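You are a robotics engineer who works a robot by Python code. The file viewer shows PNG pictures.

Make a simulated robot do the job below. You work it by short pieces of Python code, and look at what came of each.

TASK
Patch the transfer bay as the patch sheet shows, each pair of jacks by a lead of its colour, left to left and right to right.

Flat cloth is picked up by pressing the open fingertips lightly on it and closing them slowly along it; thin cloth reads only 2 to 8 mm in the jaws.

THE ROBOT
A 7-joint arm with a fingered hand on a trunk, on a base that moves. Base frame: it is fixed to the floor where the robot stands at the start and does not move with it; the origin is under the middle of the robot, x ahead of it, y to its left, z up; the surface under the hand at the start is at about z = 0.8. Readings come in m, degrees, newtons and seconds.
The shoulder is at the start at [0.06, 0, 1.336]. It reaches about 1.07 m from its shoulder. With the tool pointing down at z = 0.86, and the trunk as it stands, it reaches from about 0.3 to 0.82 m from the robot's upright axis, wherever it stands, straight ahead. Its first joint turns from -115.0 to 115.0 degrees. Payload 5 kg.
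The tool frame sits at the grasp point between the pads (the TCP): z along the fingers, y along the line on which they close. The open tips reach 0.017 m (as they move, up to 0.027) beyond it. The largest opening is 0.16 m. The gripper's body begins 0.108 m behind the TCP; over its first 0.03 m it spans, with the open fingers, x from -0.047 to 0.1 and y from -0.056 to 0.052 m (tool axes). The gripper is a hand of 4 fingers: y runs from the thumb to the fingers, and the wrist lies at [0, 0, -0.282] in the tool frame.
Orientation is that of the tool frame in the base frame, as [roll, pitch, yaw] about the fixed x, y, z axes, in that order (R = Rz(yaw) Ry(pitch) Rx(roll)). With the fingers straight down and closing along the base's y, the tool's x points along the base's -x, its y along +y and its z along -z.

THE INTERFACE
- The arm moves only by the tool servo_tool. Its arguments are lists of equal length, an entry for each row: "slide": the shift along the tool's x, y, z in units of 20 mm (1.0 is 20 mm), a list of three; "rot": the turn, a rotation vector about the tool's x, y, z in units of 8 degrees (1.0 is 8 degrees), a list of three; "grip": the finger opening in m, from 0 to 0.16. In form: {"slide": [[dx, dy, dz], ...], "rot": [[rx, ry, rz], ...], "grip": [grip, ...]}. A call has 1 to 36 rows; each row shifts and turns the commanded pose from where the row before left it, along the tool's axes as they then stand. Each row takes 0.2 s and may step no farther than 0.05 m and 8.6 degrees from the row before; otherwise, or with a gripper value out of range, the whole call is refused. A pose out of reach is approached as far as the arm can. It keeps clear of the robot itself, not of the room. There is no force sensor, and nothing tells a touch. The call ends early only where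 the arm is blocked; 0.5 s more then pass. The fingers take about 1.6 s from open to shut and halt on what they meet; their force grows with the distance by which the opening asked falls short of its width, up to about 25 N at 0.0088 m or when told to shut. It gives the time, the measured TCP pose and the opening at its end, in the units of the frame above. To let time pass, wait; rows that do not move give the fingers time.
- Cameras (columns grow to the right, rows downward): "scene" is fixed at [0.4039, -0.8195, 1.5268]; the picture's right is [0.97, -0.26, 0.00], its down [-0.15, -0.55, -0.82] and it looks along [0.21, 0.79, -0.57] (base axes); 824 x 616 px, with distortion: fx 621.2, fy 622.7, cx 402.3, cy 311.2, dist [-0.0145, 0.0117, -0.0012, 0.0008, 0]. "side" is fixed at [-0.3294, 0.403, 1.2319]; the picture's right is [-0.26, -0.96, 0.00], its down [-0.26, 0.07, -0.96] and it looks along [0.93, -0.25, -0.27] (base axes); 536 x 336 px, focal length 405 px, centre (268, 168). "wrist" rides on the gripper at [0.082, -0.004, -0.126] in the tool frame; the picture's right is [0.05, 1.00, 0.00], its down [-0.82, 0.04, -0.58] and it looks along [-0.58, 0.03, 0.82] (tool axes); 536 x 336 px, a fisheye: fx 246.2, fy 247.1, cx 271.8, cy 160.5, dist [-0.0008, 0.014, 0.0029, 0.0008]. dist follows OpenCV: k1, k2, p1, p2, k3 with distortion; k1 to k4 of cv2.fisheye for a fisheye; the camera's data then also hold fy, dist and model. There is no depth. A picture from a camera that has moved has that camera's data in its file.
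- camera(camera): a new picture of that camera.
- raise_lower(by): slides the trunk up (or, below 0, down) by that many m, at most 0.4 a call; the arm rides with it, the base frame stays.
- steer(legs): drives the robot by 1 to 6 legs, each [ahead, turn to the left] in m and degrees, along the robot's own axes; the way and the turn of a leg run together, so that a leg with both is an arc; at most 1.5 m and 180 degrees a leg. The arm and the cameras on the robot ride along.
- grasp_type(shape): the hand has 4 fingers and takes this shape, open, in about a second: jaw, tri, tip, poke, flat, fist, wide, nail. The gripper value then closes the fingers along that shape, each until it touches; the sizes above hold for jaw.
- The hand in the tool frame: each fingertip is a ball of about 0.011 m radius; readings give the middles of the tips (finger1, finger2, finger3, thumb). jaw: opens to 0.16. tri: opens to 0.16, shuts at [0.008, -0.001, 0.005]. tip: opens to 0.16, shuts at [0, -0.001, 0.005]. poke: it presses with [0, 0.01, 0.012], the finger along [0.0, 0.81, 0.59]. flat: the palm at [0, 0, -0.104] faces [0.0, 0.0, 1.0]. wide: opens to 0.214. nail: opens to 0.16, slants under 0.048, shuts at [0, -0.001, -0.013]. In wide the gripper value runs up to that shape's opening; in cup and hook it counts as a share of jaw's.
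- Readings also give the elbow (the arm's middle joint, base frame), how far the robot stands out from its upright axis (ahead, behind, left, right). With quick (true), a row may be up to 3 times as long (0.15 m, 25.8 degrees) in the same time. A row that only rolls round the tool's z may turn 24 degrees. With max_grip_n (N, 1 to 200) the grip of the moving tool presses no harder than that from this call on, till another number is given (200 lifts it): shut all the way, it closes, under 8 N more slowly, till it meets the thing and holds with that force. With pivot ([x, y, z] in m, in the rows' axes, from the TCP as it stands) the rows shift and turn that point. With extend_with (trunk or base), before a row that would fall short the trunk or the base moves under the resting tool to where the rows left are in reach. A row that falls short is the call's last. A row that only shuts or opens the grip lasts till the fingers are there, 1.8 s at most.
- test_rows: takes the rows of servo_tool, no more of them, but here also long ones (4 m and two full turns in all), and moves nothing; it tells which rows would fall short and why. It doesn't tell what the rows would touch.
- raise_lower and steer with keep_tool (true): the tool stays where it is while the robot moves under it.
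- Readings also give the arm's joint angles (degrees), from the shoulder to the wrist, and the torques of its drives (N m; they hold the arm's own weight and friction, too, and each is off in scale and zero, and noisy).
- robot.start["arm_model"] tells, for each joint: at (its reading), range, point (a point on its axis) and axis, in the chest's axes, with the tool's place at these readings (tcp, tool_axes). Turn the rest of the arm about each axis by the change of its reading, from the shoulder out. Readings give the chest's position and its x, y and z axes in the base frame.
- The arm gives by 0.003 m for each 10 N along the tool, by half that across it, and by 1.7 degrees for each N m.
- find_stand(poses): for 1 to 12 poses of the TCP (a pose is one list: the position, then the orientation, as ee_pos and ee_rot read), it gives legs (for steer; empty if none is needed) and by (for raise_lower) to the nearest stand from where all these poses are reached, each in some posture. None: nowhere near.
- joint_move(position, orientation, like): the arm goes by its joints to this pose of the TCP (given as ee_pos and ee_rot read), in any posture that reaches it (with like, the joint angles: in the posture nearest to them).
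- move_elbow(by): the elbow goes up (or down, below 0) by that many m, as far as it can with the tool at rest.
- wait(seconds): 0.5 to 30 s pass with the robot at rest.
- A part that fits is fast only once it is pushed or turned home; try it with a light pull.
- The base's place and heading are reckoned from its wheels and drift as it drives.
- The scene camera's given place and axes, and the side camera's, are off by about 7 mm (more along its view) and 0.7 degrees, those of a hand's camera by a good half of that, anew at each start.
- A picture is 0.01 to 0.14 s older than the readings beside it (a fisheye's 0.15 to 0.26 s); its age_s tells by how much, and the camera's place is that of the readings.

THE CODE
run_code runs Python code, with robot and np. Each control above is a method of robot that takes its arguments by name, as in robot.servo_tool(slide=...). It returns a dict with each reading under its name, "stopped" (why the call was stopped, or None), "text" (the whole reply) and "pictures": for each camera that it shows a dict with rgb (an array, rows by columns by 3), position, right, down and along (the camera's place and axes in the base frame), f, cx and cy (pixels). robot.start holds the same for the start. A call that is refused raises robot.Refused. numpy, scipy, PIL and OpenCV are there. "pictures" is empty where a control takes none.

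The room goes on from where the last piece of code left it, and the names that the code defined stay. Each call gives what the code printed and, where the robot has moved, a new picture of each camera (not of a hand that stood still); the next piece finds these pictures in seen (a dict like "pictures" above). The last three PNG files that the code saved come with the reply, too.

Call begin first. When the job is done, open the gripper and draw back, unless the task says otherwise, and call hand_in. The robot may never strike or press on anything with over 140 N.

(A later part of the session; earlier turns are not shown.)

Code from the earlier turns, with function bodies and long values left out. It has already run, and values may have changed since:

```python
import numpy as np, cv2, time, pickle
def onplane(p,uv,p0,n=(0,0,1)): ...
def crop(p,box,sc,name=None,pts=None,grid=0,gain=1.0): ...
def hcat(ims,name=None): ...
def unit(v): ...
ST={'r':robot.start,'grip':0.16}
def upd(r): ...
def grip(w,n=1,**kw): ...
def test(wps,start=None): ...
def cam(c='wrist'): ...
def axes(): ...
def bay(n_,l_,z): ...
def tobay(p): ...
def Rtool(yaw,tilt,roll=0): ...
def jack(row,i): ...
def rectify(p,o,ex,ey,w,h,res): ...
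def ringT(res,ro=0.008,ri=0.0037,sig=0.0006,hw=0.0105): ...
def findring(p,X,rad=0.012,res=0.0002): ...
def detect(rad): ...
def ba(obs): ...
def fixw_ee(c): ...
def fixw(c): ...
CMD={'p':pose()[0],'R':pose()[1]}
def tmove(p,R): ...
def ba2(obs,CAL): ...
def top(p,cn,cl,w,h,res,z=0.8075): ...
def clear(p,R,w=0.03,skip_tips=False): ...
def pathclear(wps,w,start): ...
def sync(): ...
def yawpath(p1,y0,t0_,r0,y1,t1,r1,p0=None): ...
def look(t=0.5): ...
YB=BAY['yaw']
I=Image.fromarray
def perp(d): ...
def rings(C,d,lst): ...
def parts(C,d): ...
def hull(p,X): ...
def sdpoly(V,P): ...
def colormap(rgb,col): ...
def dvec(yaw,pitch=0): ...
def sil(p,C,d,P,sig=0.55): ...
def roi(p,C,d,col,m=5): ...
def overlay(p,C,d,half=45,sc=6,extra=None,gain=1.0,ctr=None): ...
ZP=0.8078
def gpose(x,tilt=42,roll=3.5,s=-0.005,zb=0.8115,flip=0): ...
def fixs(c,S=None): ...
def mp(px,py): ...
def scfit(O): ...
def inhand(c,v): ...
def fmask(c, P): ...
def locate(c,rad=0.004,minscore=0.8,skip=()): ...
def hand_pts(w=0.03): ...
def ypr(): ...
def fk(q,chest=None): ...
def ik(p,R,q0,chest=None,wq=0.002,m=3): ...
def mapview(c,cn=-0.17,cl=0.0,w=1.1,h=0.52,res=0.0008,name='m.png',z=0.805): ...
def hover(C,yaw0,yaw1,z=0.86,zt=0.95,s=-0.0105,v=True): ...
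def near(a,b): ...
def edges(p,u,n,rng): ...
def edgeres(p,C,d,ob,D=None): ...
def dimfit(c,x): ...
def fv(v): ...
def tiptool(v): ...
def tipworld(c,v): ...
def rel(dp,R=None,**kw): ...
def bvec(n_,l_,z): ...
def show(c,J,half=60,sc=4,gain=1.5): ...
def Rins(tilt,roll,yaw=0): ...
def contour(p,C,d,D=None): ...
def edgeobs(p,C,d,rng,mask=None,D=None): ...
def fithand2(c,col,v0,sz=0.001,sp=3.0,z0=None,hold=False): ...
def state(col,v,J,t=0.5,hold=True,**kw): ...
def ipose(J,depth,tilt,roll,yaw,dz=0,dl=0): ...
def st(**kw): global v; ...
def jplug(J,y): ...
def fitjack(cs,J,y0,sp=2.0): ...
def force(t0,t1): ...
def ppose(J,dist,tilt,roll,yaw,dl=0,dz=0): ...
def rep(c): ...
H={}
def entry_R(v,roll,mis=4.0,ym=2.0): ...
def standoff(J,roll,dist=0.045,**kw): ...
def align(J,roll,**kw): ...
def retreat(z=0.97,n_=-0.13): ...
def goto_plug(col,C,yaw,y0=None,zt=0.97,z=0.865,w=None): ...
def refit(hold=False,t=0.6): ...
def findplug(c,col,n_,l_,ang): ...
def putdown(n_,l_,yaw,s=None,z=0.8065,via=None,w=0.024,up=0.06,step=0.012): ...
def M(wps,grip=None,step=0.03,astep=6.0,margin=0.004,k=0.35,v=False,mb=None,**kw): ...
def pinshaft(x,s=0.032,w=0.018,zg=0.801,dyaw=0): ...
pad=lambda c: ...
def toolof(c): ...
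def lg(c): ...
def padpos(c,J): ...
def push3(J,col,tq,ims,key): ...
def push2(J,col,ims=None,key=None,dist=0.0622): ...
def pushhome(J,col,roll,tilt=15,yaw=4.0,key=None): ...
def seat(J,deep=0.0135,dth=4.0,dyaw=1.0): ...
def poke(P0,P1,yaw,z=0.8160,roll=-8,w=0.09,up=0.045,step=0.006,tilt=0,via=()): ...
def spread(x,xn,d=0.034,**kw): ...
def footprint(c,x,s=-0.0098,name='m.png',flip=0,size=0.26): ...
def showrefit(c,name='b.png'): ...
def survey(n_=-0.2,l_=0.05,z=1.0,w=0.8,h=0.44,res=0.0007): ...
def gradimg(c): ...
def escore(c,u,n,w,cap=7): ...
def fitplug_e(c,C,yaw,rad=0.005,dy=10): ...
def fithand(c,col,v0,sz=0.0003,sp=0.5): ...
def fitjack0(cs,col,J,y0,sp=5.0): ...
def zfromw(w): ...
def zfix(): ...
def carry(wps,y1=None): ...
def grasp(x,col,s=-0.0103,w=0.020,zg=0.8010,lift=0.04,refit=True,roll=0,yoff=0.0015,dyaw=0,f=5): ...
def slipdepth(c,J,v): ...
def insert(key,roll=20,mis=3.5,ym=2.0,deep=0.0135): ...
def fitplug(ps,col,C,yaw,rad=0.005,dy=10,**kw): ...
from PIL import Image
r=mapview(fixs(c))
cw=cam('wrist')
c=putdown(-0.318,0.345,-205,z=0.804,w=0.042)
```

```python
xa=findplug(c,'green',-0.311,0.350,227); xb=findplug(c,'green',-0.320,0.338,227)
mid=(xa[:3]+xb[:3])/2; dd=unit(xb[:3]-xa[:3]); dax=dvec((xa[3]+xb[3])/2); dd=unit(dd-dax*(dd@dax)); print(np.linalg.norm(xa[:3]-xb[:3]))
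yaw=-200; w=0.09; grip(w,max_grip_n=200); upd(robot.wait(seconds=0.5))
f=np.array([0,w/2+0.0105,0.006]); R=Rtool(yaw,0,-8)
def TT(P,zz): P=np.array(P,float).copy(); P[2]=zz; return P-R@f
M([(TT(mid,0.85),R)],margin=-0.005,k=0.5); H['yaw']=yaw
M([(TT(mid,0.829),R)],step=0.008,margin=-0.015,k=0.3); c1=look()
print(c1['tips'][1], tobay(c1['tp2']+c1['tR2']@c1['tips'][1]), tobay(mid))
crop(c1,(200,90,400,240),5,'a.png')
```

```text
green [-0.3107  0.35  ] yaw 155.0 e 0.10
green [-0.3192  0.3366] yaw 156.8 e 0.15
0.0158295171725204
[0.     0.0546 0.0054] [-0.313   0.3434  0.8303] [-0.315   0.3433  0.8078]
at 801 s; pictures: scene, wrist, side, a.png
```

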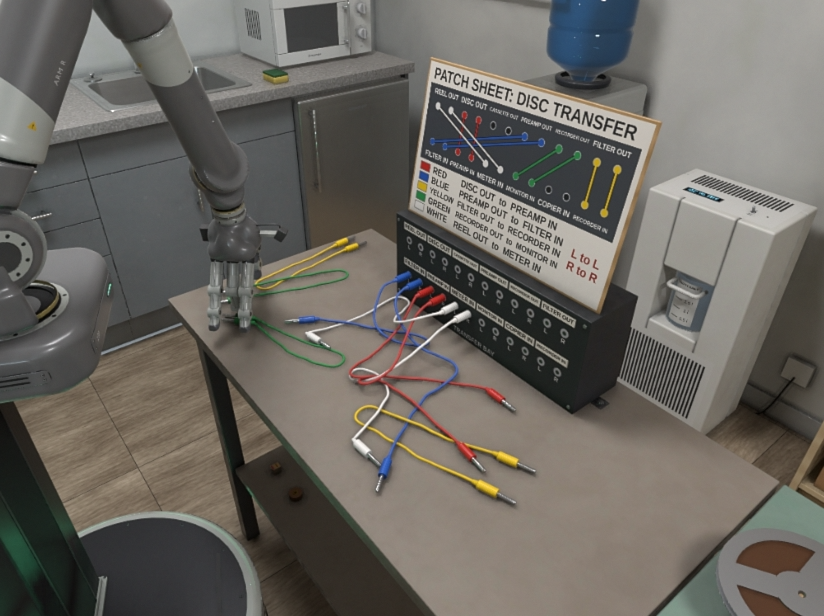

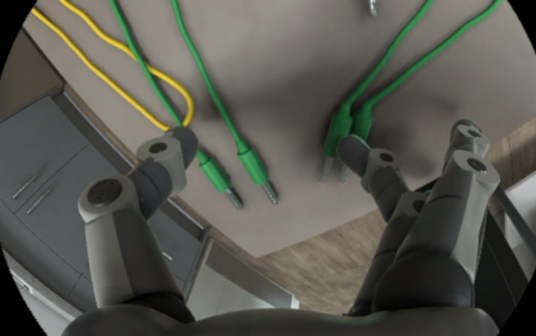

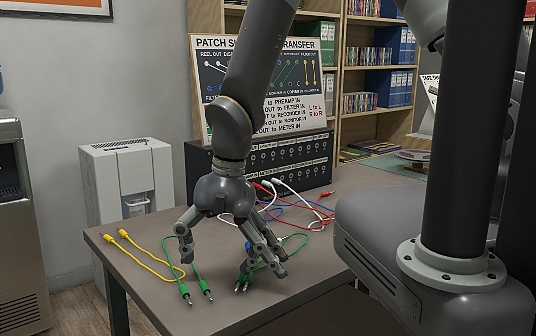

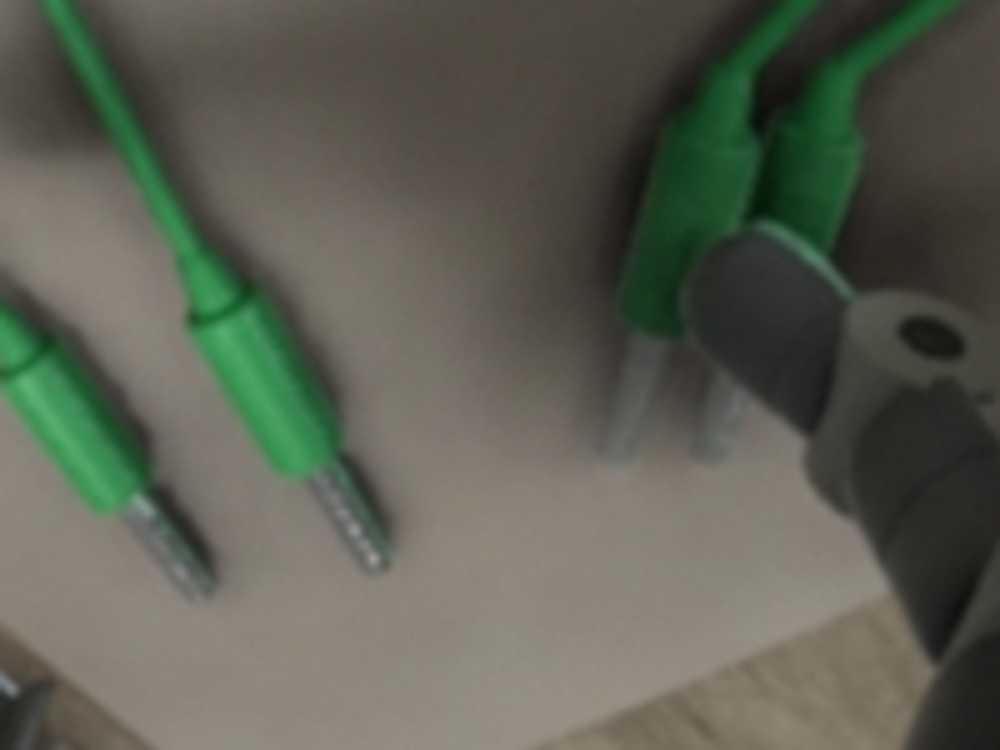

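```python
ims=[]
for d_,z_ in ((0.0,0.823),(0.007,0.8205),(0.016,0.818)):
    M([(TT(mid+dd*d_,z_),R)],step=0.002,margin=-0.015,k=0); c1=look()
    print(np.round(c1['tips'][1],4), np.round(tobay(c1['tp2']+c1['tR2']@c1['tips'][1]),4))
    ims.append(crop(c1,(290,90,400,200),3.5))
hcat(ims,'a.png')
```

```text
[-0.0004  0.0551  0.0066] [-0.3143  0.3431  0.8227]
[0.0006 0.0545 0.0073] [-0.3172  0.3384  0.8205]
[-0.0004  0.0535  0.0058] [-0.3237  0.334   0.8219]
at 807 s; pictures: scene, wrist, side, a.png
```

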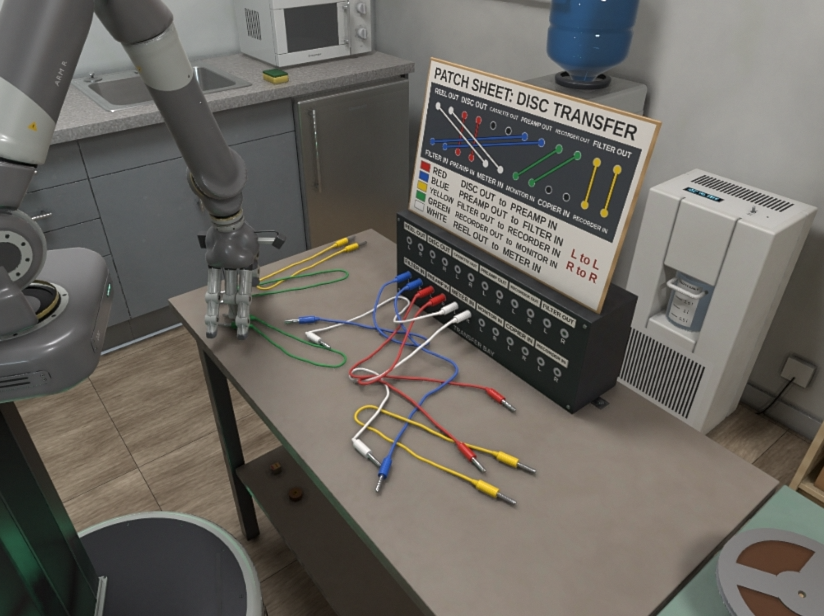

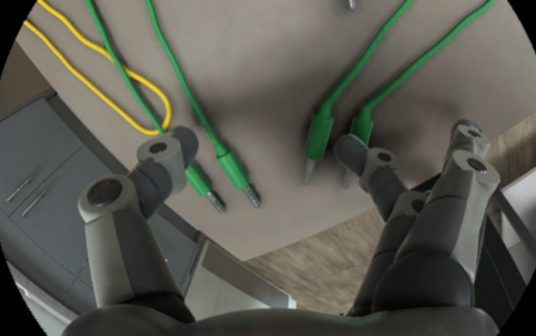

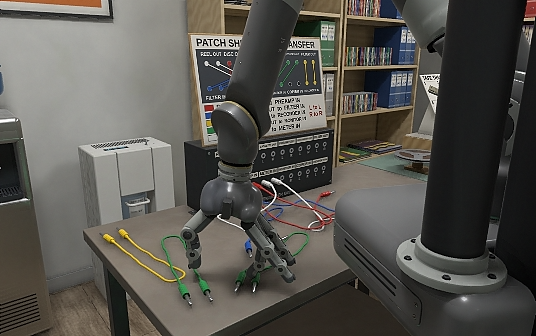

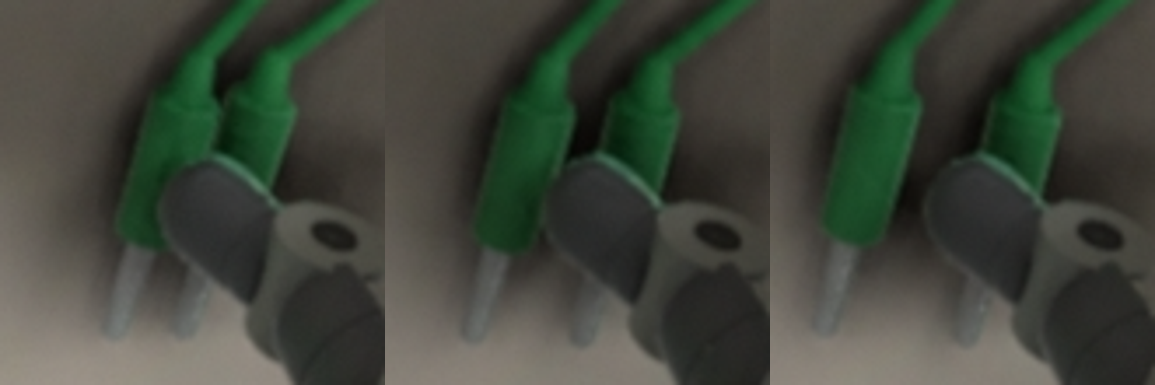

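```python
M([(TT(mid+dd*0.012,0.85),R)],step=0.008,margin=-0.015,k=0.3); c1=look()
im=mapview(c1,-0.30,0.33,0.28,0.22,0.0003)
```

```text
at 809 s; pictures: scene, wrist, side, m.png
```

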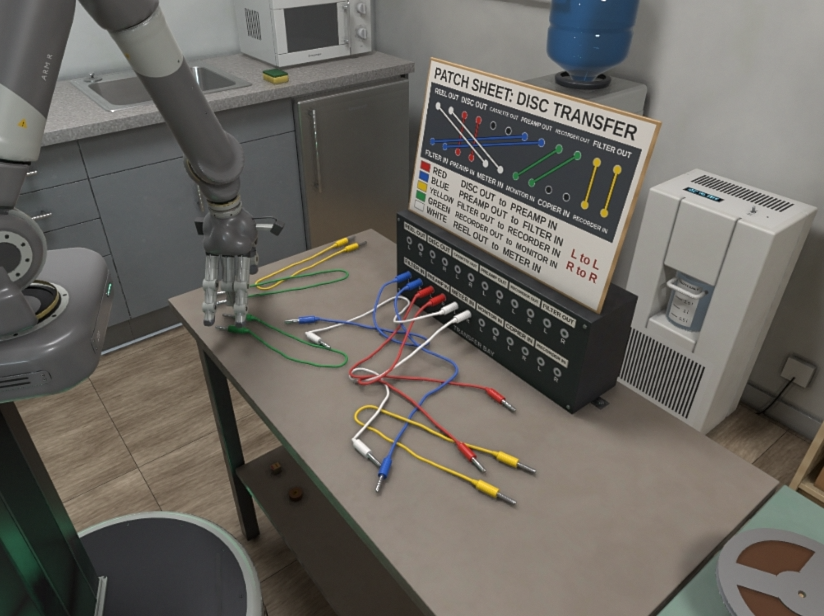

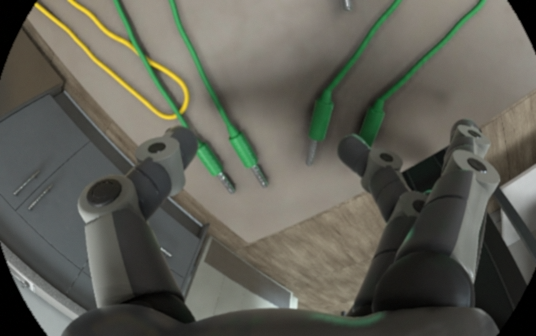

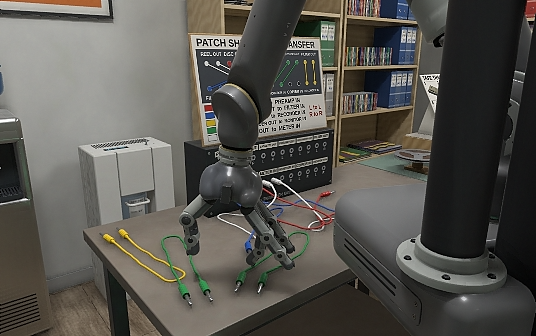

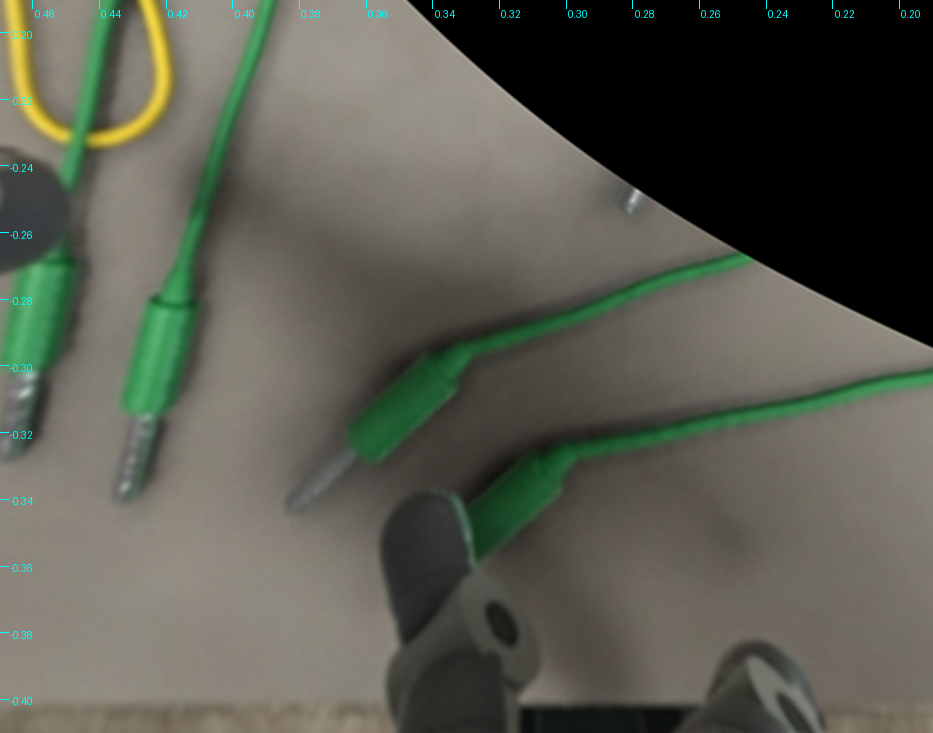

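```python
c=survey(-0.22,0.10,z=0.97,w=0.56,h=0.40,res=0.0005)
I(c['rgb']).resize((1340,840),Image.BICUBIC).rotate(180).save('w.png'); cS=c
```

```text
at 821 s; pictures: scene, wrist, side, m.png, w.png
```

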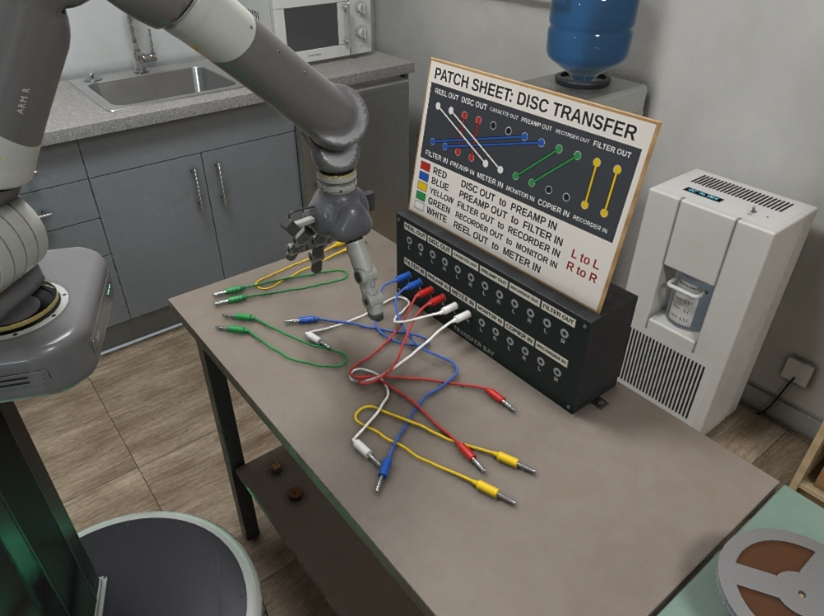

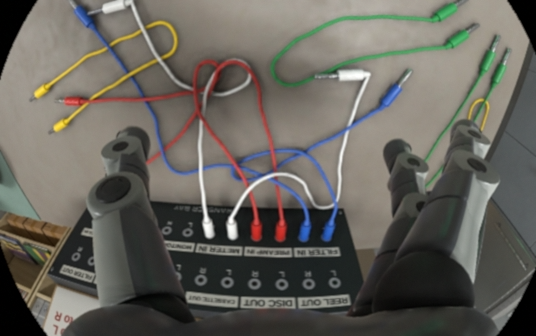

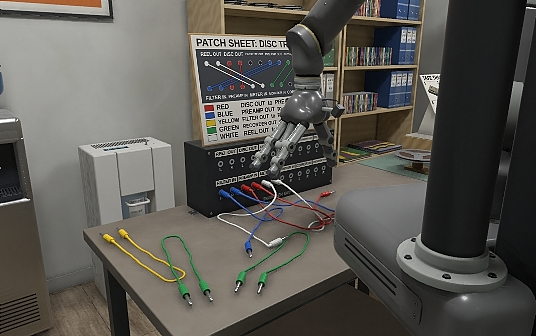

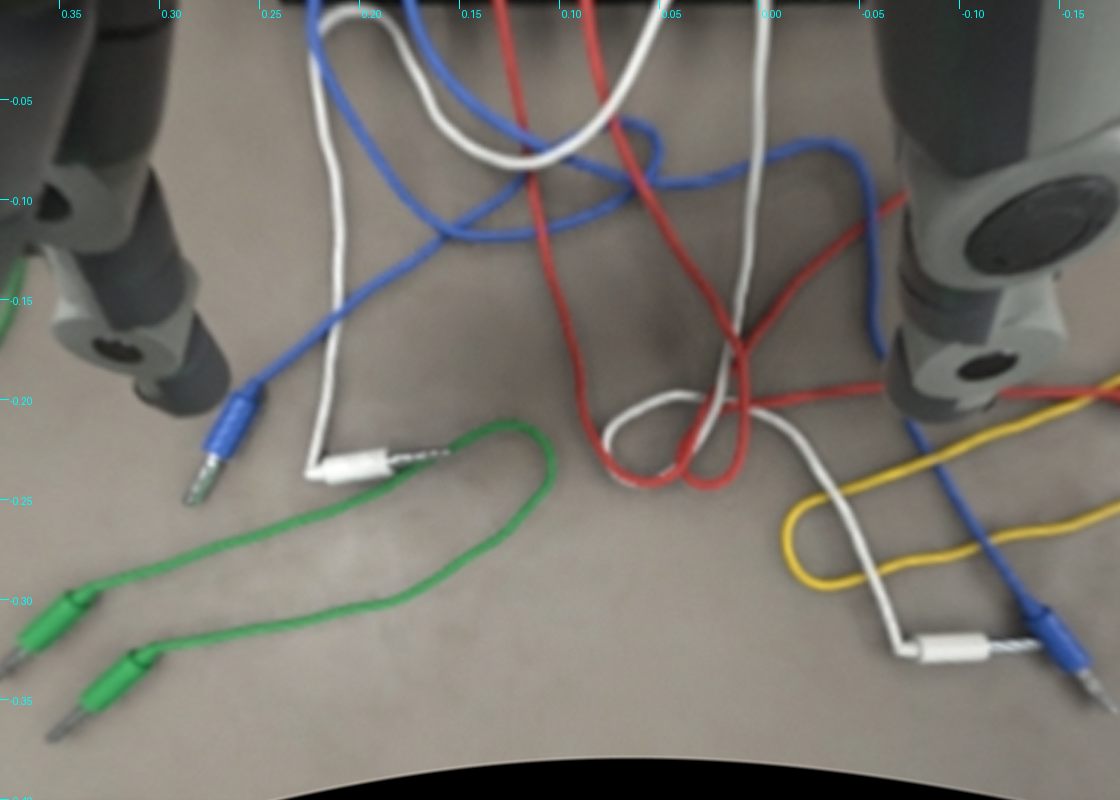

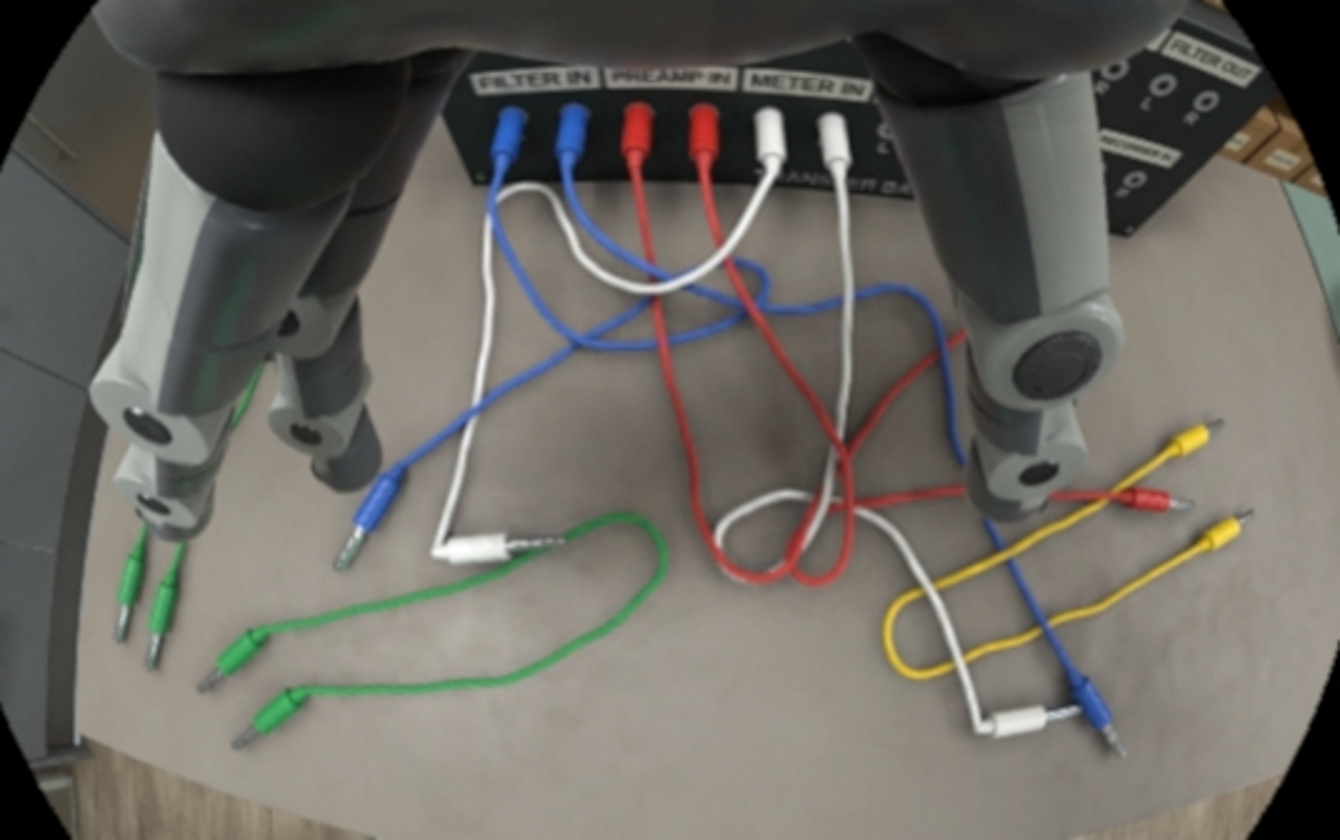

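```python
x=findplug(cS,'blue',-0.213,0.265,238); xw=findplug(cS,'white',-0.2325,0.201,8)
x=goto_plug('blue',x[:3],x[3]-360,w=0.09,z=0.875,zt=0.95)
footprint(H['c'],x)
```

```text
blue [-0.2127  0.2644] yaw 178.1 e 0.06
white [-0.2341  0.1999] yaw -63.8 e 0.04
bay [-0.205   0.2608  0.8724] err [-2.   0.  -2.6] ang 0.18 w 0.0884 q [-27.5, 31.5, -0.4, 115.7, -9.4, 38.2, 108.7]
blue at [-0.2144  0.2616  0.8078] yaw -186.7 e 0.06
at 833 s; pictures: scene, wrist, side, m.png
```

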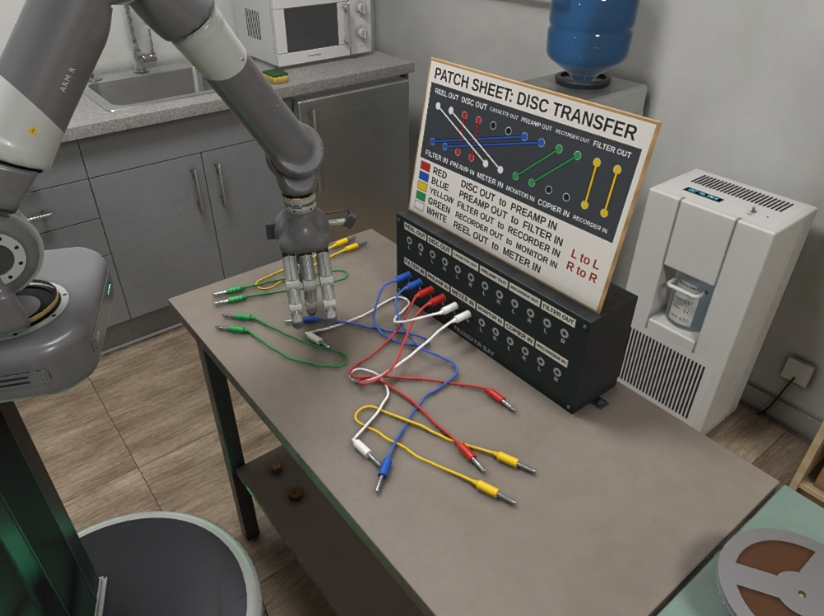

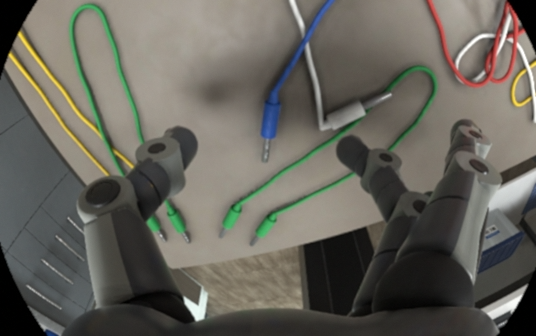

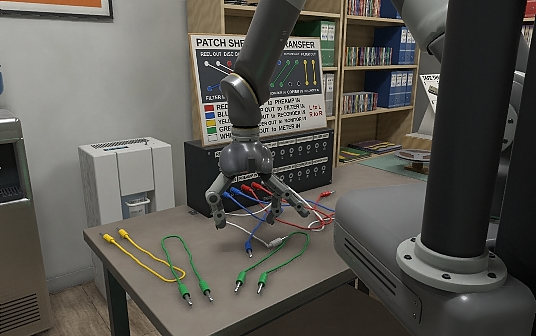

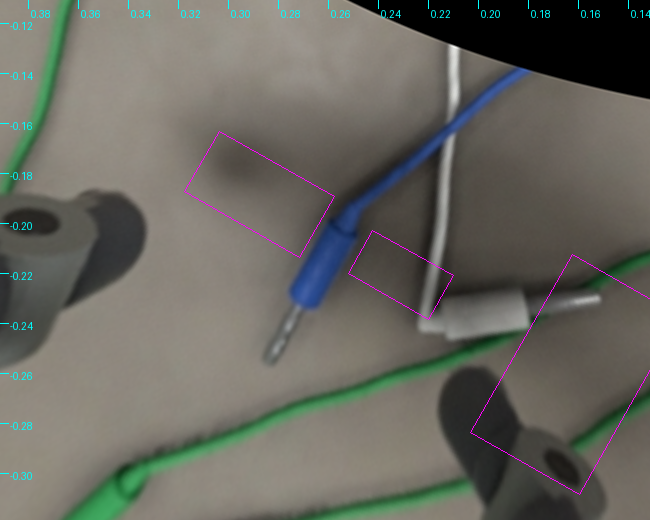

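```python
ok=grasp(x,'blue',dyaw=-10)
```

```text
refit [-0.5  0.4] 0.6 0.07
z down 0.8015 shut 0.8025  w 0.0067 0.0067 z0 -6.0 q [-29.5, 35.1, -3.4, 116.1, -4.7, 33.4, 120.9]
in hand [-11.12  -0.71  -6.04   0.24   0.69] tip [-56.3  -0.5  -6.6] 0.34
at 845 s; pictures: scene, wrist, side, a.png
```

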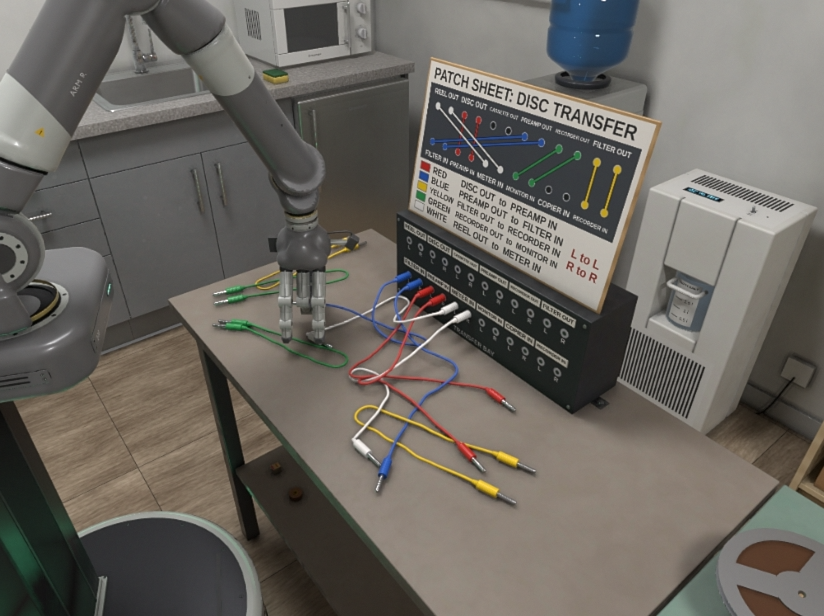

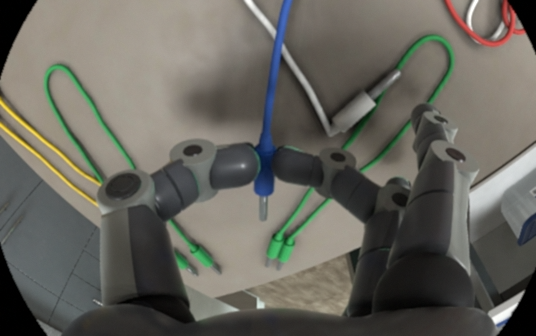

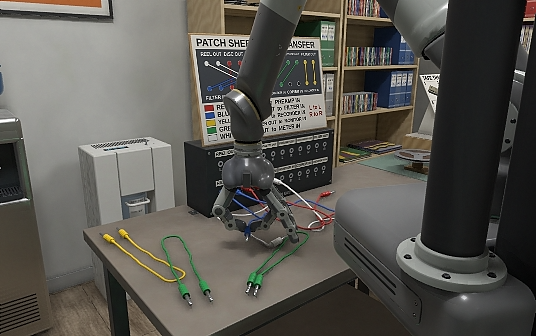

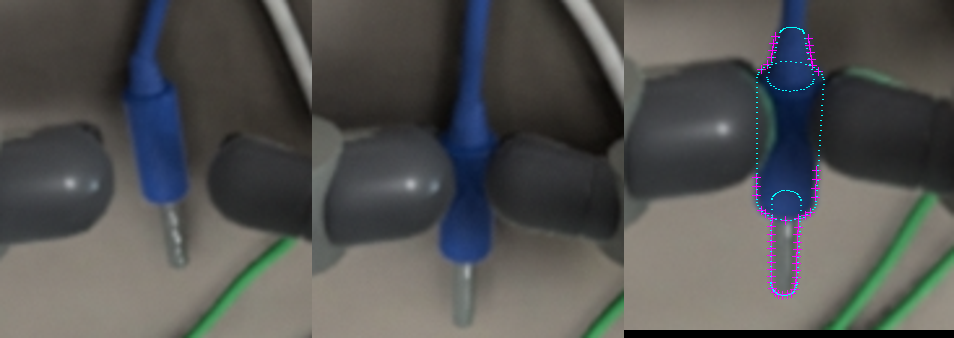

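```python
H['s']=-0.011
M([(CMD['p']+[0,0,0.02],None)],margin=-0.02)
c=putdown(-0.305,0.065,-140,z=0.802,via=0.86,w=0.024)
mapview(fixs(cam('scene')))
```

```text
at 855 s; pictures: scene, wrist, side, m.png
```

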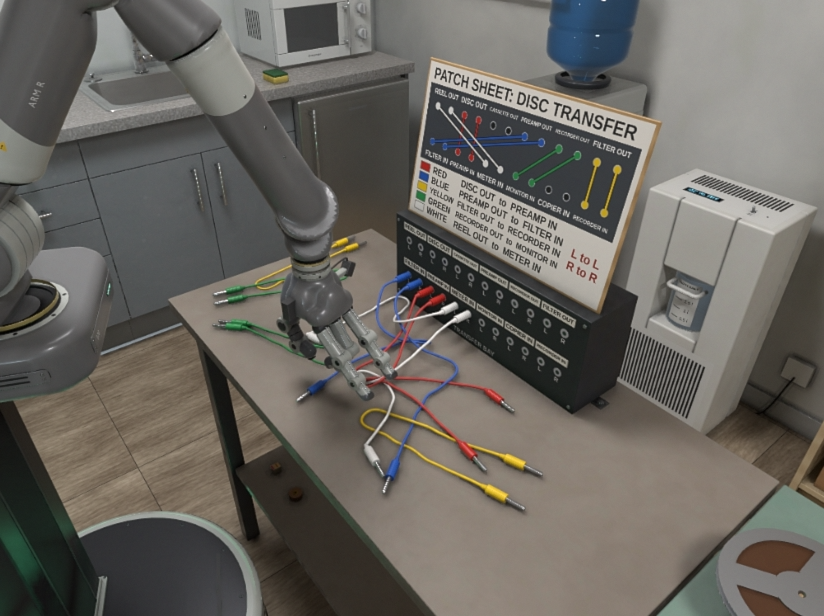

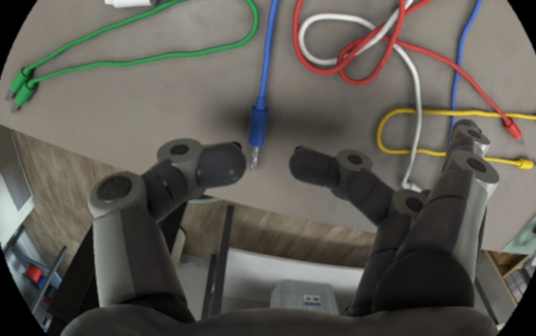

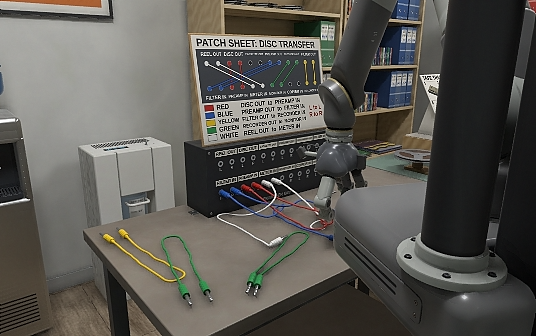

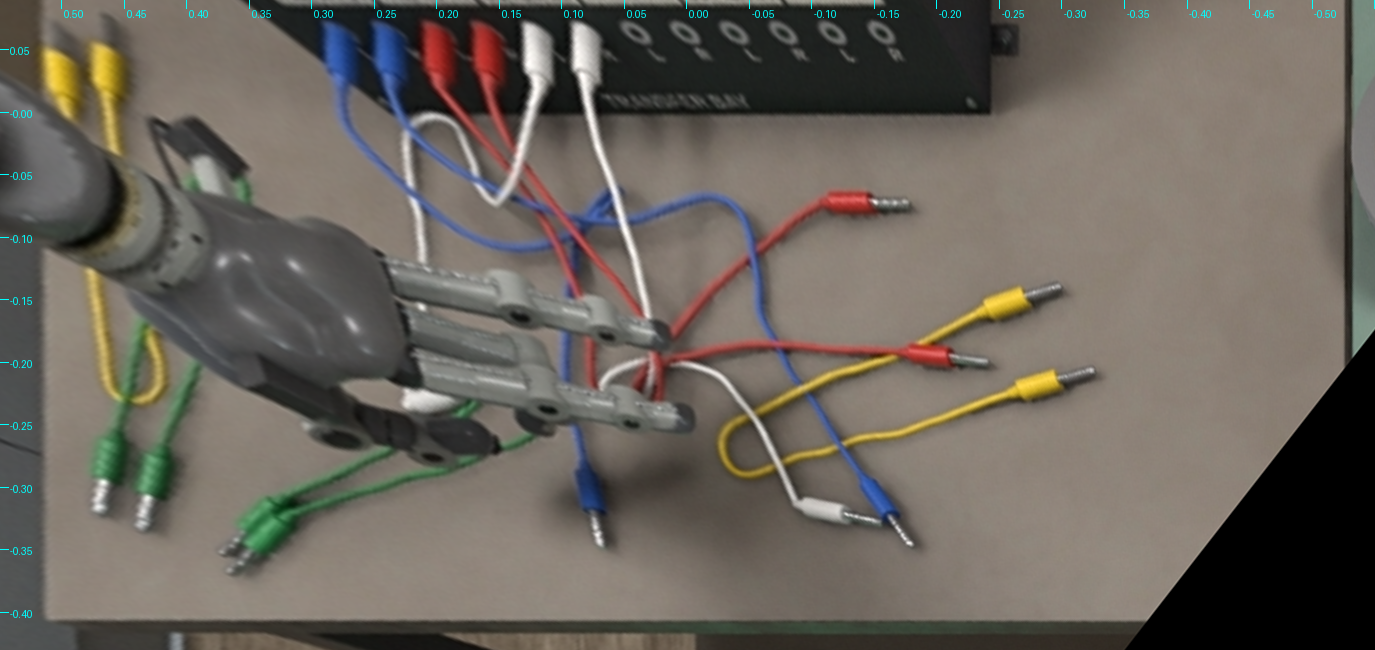

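```python
x=goto_plug('white',xw[:3],xw[3],w=0.09,z=0.875,zt=0.90)
footprint(H['c'],x)
```

```text
bay [-0.2356  0.2099  0.8743] err [-0.7 -0.7 -0.7] ang 0.16 w 0.0901 q [2.8, 31.4, 27.5, 121.6, -36.2, 38.2, 7.8]
white at [-0.23    0.1941  0.8078] yaw -55.7 e 0.05
at 859 s; pictures: scene, wrist, side, m.png
```

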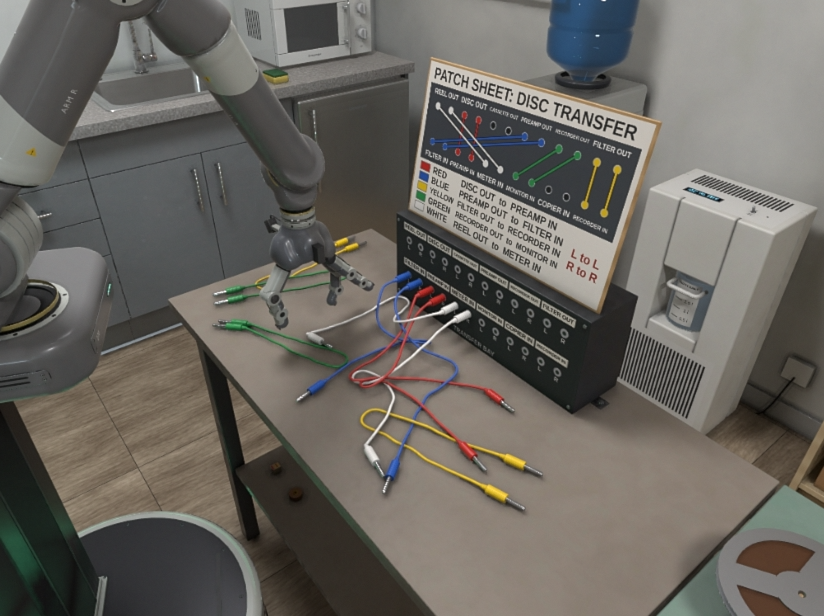

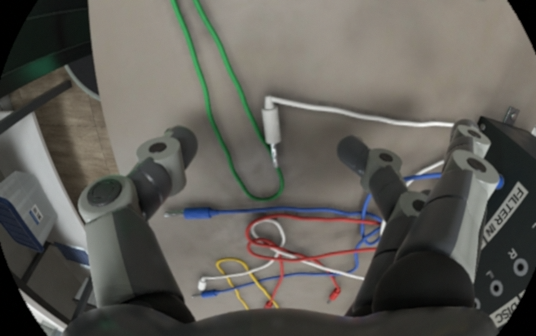

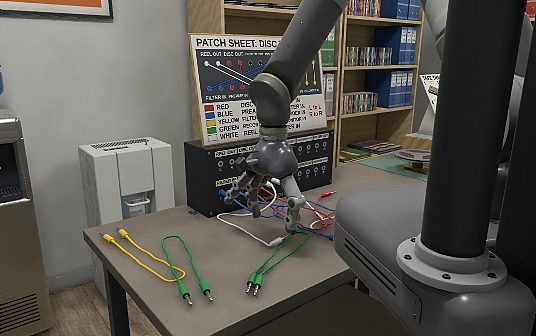

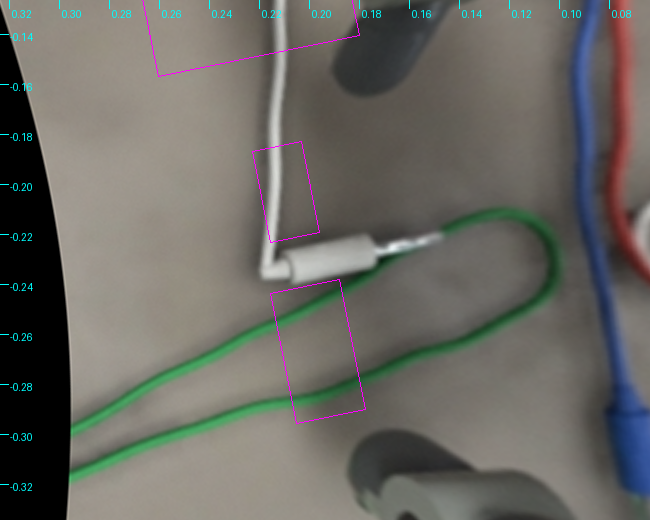

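```python
poke(bay(-0.195,0.124,0),bay(-0.305,0.150,0),-64,z=0.8135,roll=-3,via=[bay(-0.245,0.128,0)])
x=goto_plug('white',x[:3],x[3],w=0.09,z=0.875,zt=0.875)
footprint(H['c'],x)
```

```text
poke z err 1.6 -0.7
bay [-0.2321  0.2049  0.872 ] err [-0.2  0.4 -3. ] ang 0.42 w 0.09 q [5.1, 32.4, 29.5, 120.7, -38.6, 39.5, 0.6]
white at [-0.2298  0.1954  0.8078] yaw -55.3 e 0.07
at 870 s; pictures: scene, wrist, side, m.png
```

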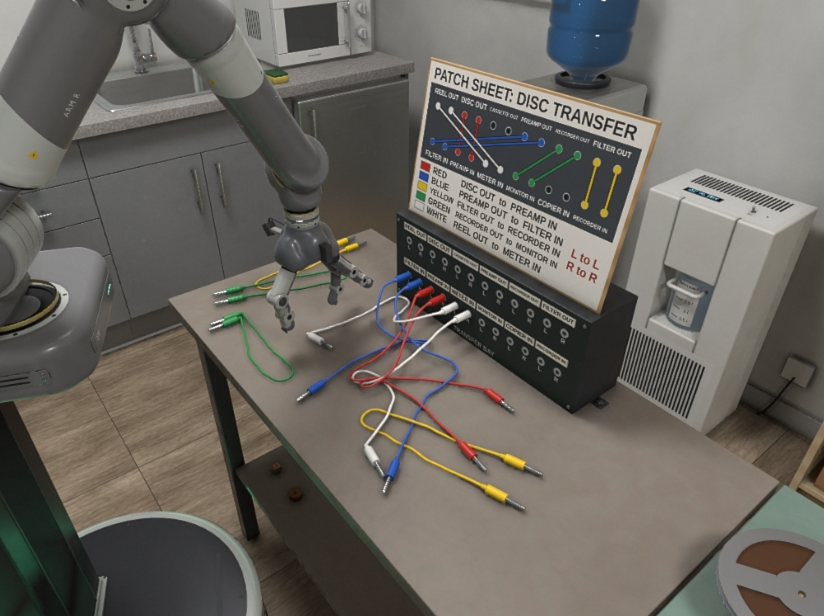

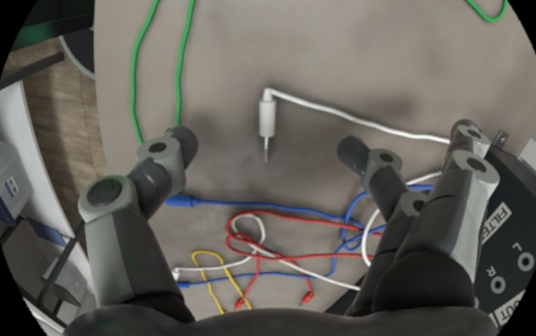

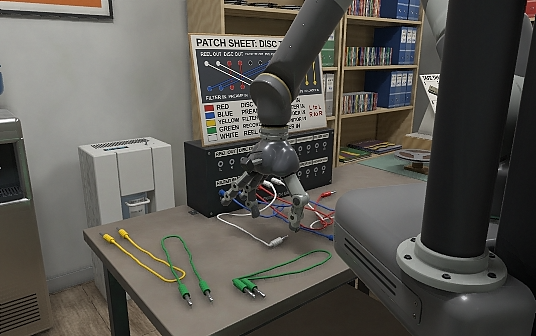

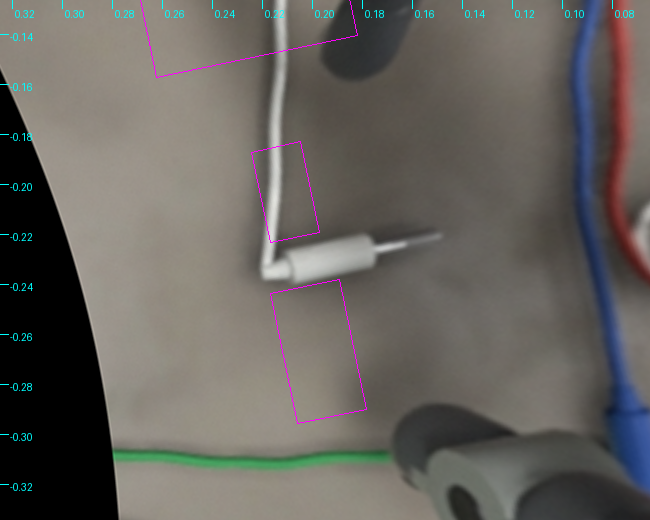

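```python
ok=grasp(x,'white',dyaw=-12)
```

```text
refit [ 0.2 -0.9] 1.4 0.07
z down 0.8014 shut 0.8044  w 0.0050 0.0051 z0 -4.6 q [-0.2, 35.5, 23.5, 120.8, -37.7, 33.9, 12.8]
in hand [-11.11  -1.01  -4.42   0.35  -1.24] tip [-56.3  -0.7  -3.4] 0.93
at 882 s; pictures: scene, wrist, side, a.png
```

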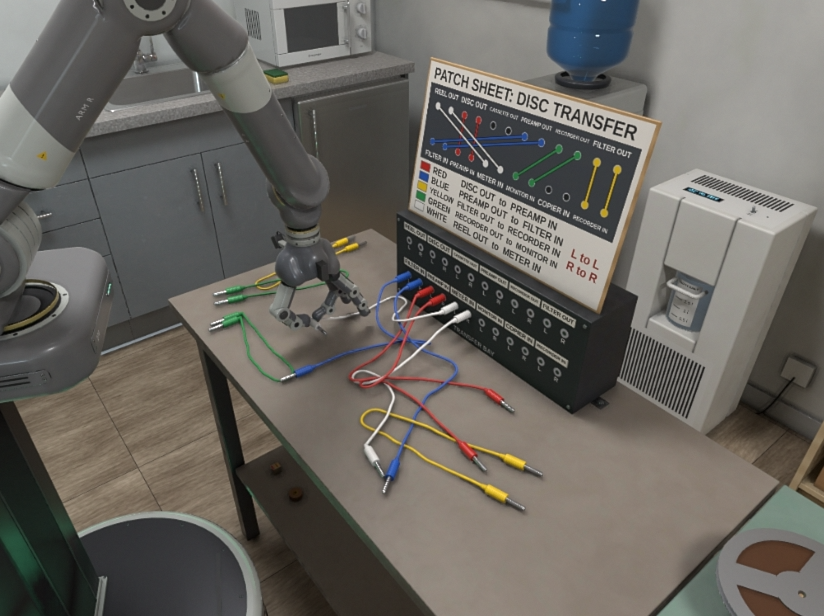

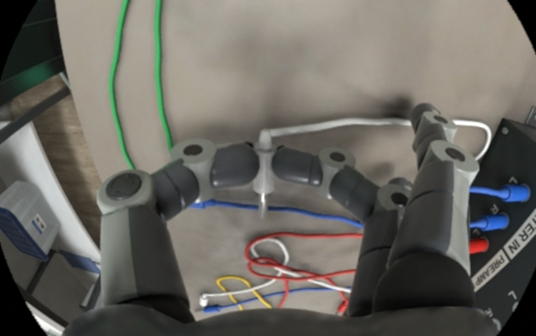

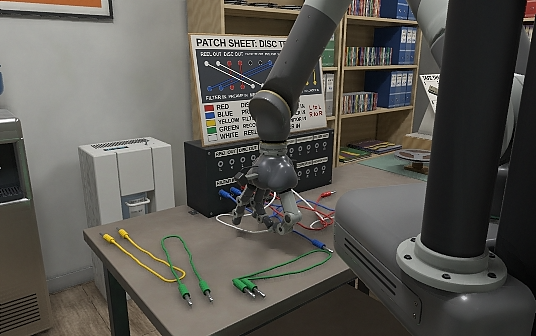

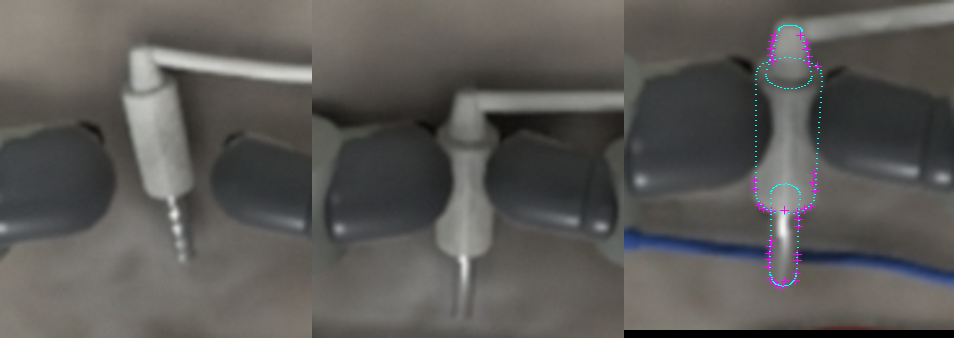

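```python
ok=carry([(-0.21,0.24,0.90,-50),(-0.17,0.23,0.965,0),(-0.13,0.198,0.97,YB)])
J=jack('T',1)
for roll in (0,10,20,30):
    a=entry_R(H['v'],roll,3.5,2.0); R=Rins(a[0]+4.5,a[1],a[2]+1); p=J+bvec(0.0135,0,0)-R@tiptool(H['v'])[0]
    p2,R2=ppose(J,0.036,15,roll,4)
    print(roll,np.round(a,1),'seat',np.round(clear(p,R,0.005)*1000,1),'push',np.round(clear(p2,R2,0.005)*1000,1),ik(p,R,ST['r']['joint angles']))
```

```text
bay [-0.1284  0.1967  0.9685] err [ 1.9 -0.5 -1.5] ang 0.16 w 0.0039 q [14.9, 38.9, 47.3, 99.4, -51.6, 66.7, -86.1]
refit [-10.97  -0.49  -4.63  -0.32  -0.84] tip [-56.2  -0.7  -4. ] e 1.04 w 0.0039
tip moved 0.5 mm
0 [4.5 0.  2. ] seat [112.2  18.8  32.3] push [109.2  19.9  32.5] (array([ 11.5,  48. ,  46.5,  91.6, -59.8,  58.3, -81.4]), 0.0)
10 [ 4.5 10.   2. ] seat [126.5  14.8  28.9] push [125.9  15.8  28.9] (array([ 16.4,  49.5,  47.8,  90.7, -47.5,  54.8, -91. ]), 0.0)
20 [ 4.5 20.   2. ] seat [119.3  15.   28. ] push [121.4  16.1  27.2] (array([  20.7,   52.3,   49. ,   89.3,  -36. ,   53.9, -101.6]), 0.0)
30 [ 4.5 30.   2. ] seat [112.5  18.9  28.8] push [115.1  18.8  27.5] (array([  24.4,   56. ,   50. ,   87.3,  -26. ,   55.5, -112.1]), 0.0)
at 888 s; pictures: scene, wrist, side, d.png
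```

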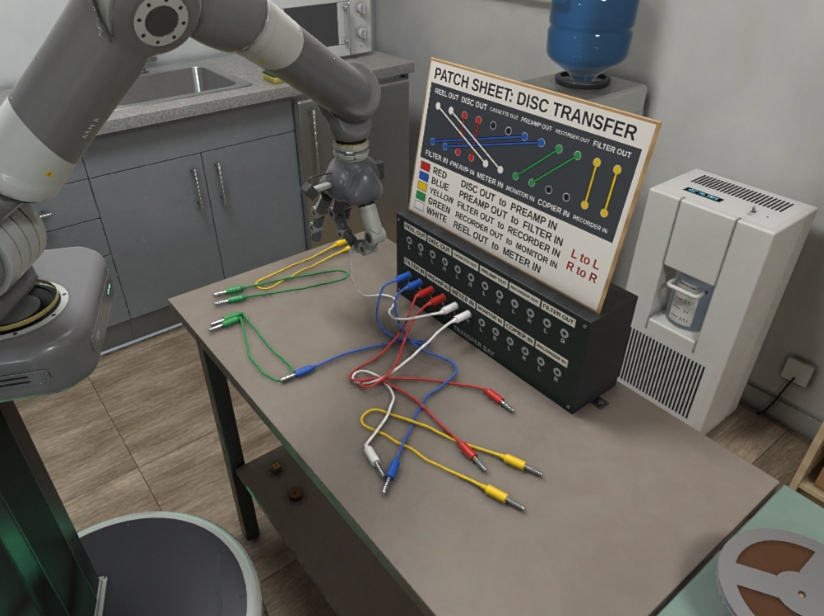

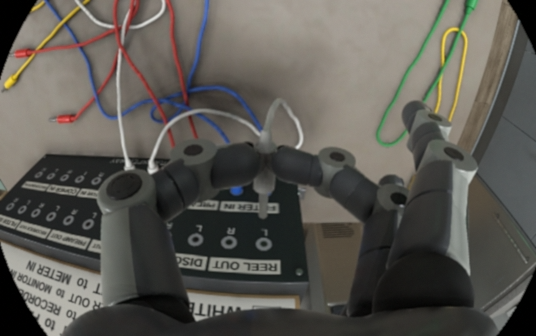

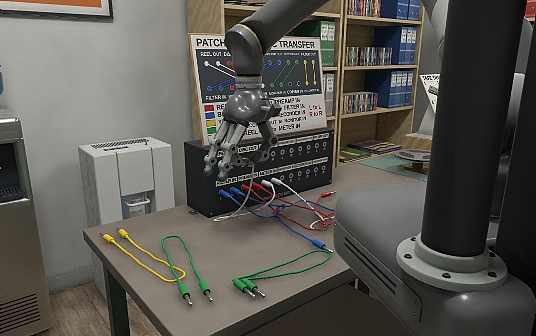

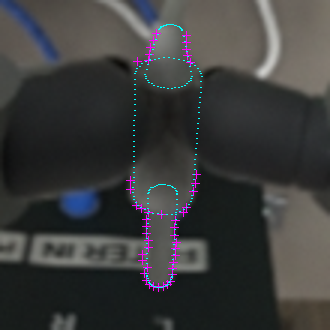

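```python
ok=insert(('T',1),roll=20)
```

```text
bay [-0.1011  0.2006  0.9416] err [-0.7  0.7  0.5] ang 0.06 w 0.0039 q [27.7, 50.2, 55.2, 97.0, -40.3, 57.8, -98.7]
tip [[-14.2, 0.9, 1.6], [-9.2, 1.2, 0.2], [-4.9, -0.5, -0.5], [-0.0, -1.6, -0.0], [1.0, -0.3, -0.1], [2.0, 1.0, -0.1], [2.9, 0.5, 0.6]] [ 6.5  0.3 -0.3] v [-10.92  -1.17  -4.53   0.48  -1.04] rings 5
entered: F [ 0.2 -0.3 -0.1] slip 0.5 depth 6.0
seat: F [ 0.1  0.5 -0.1] slip 0.5 depth 8.1 off [ 0.3 -0.7 -4.5] clear 18.8
seat: F [ 5.1  1.5 -1.3] slip 2.8 depth 9.3 off [ 0.3 -0.6 -3.6] clear 20.7
SEATED
at 904 s; pictures: scene, wrist, side, b.png
```

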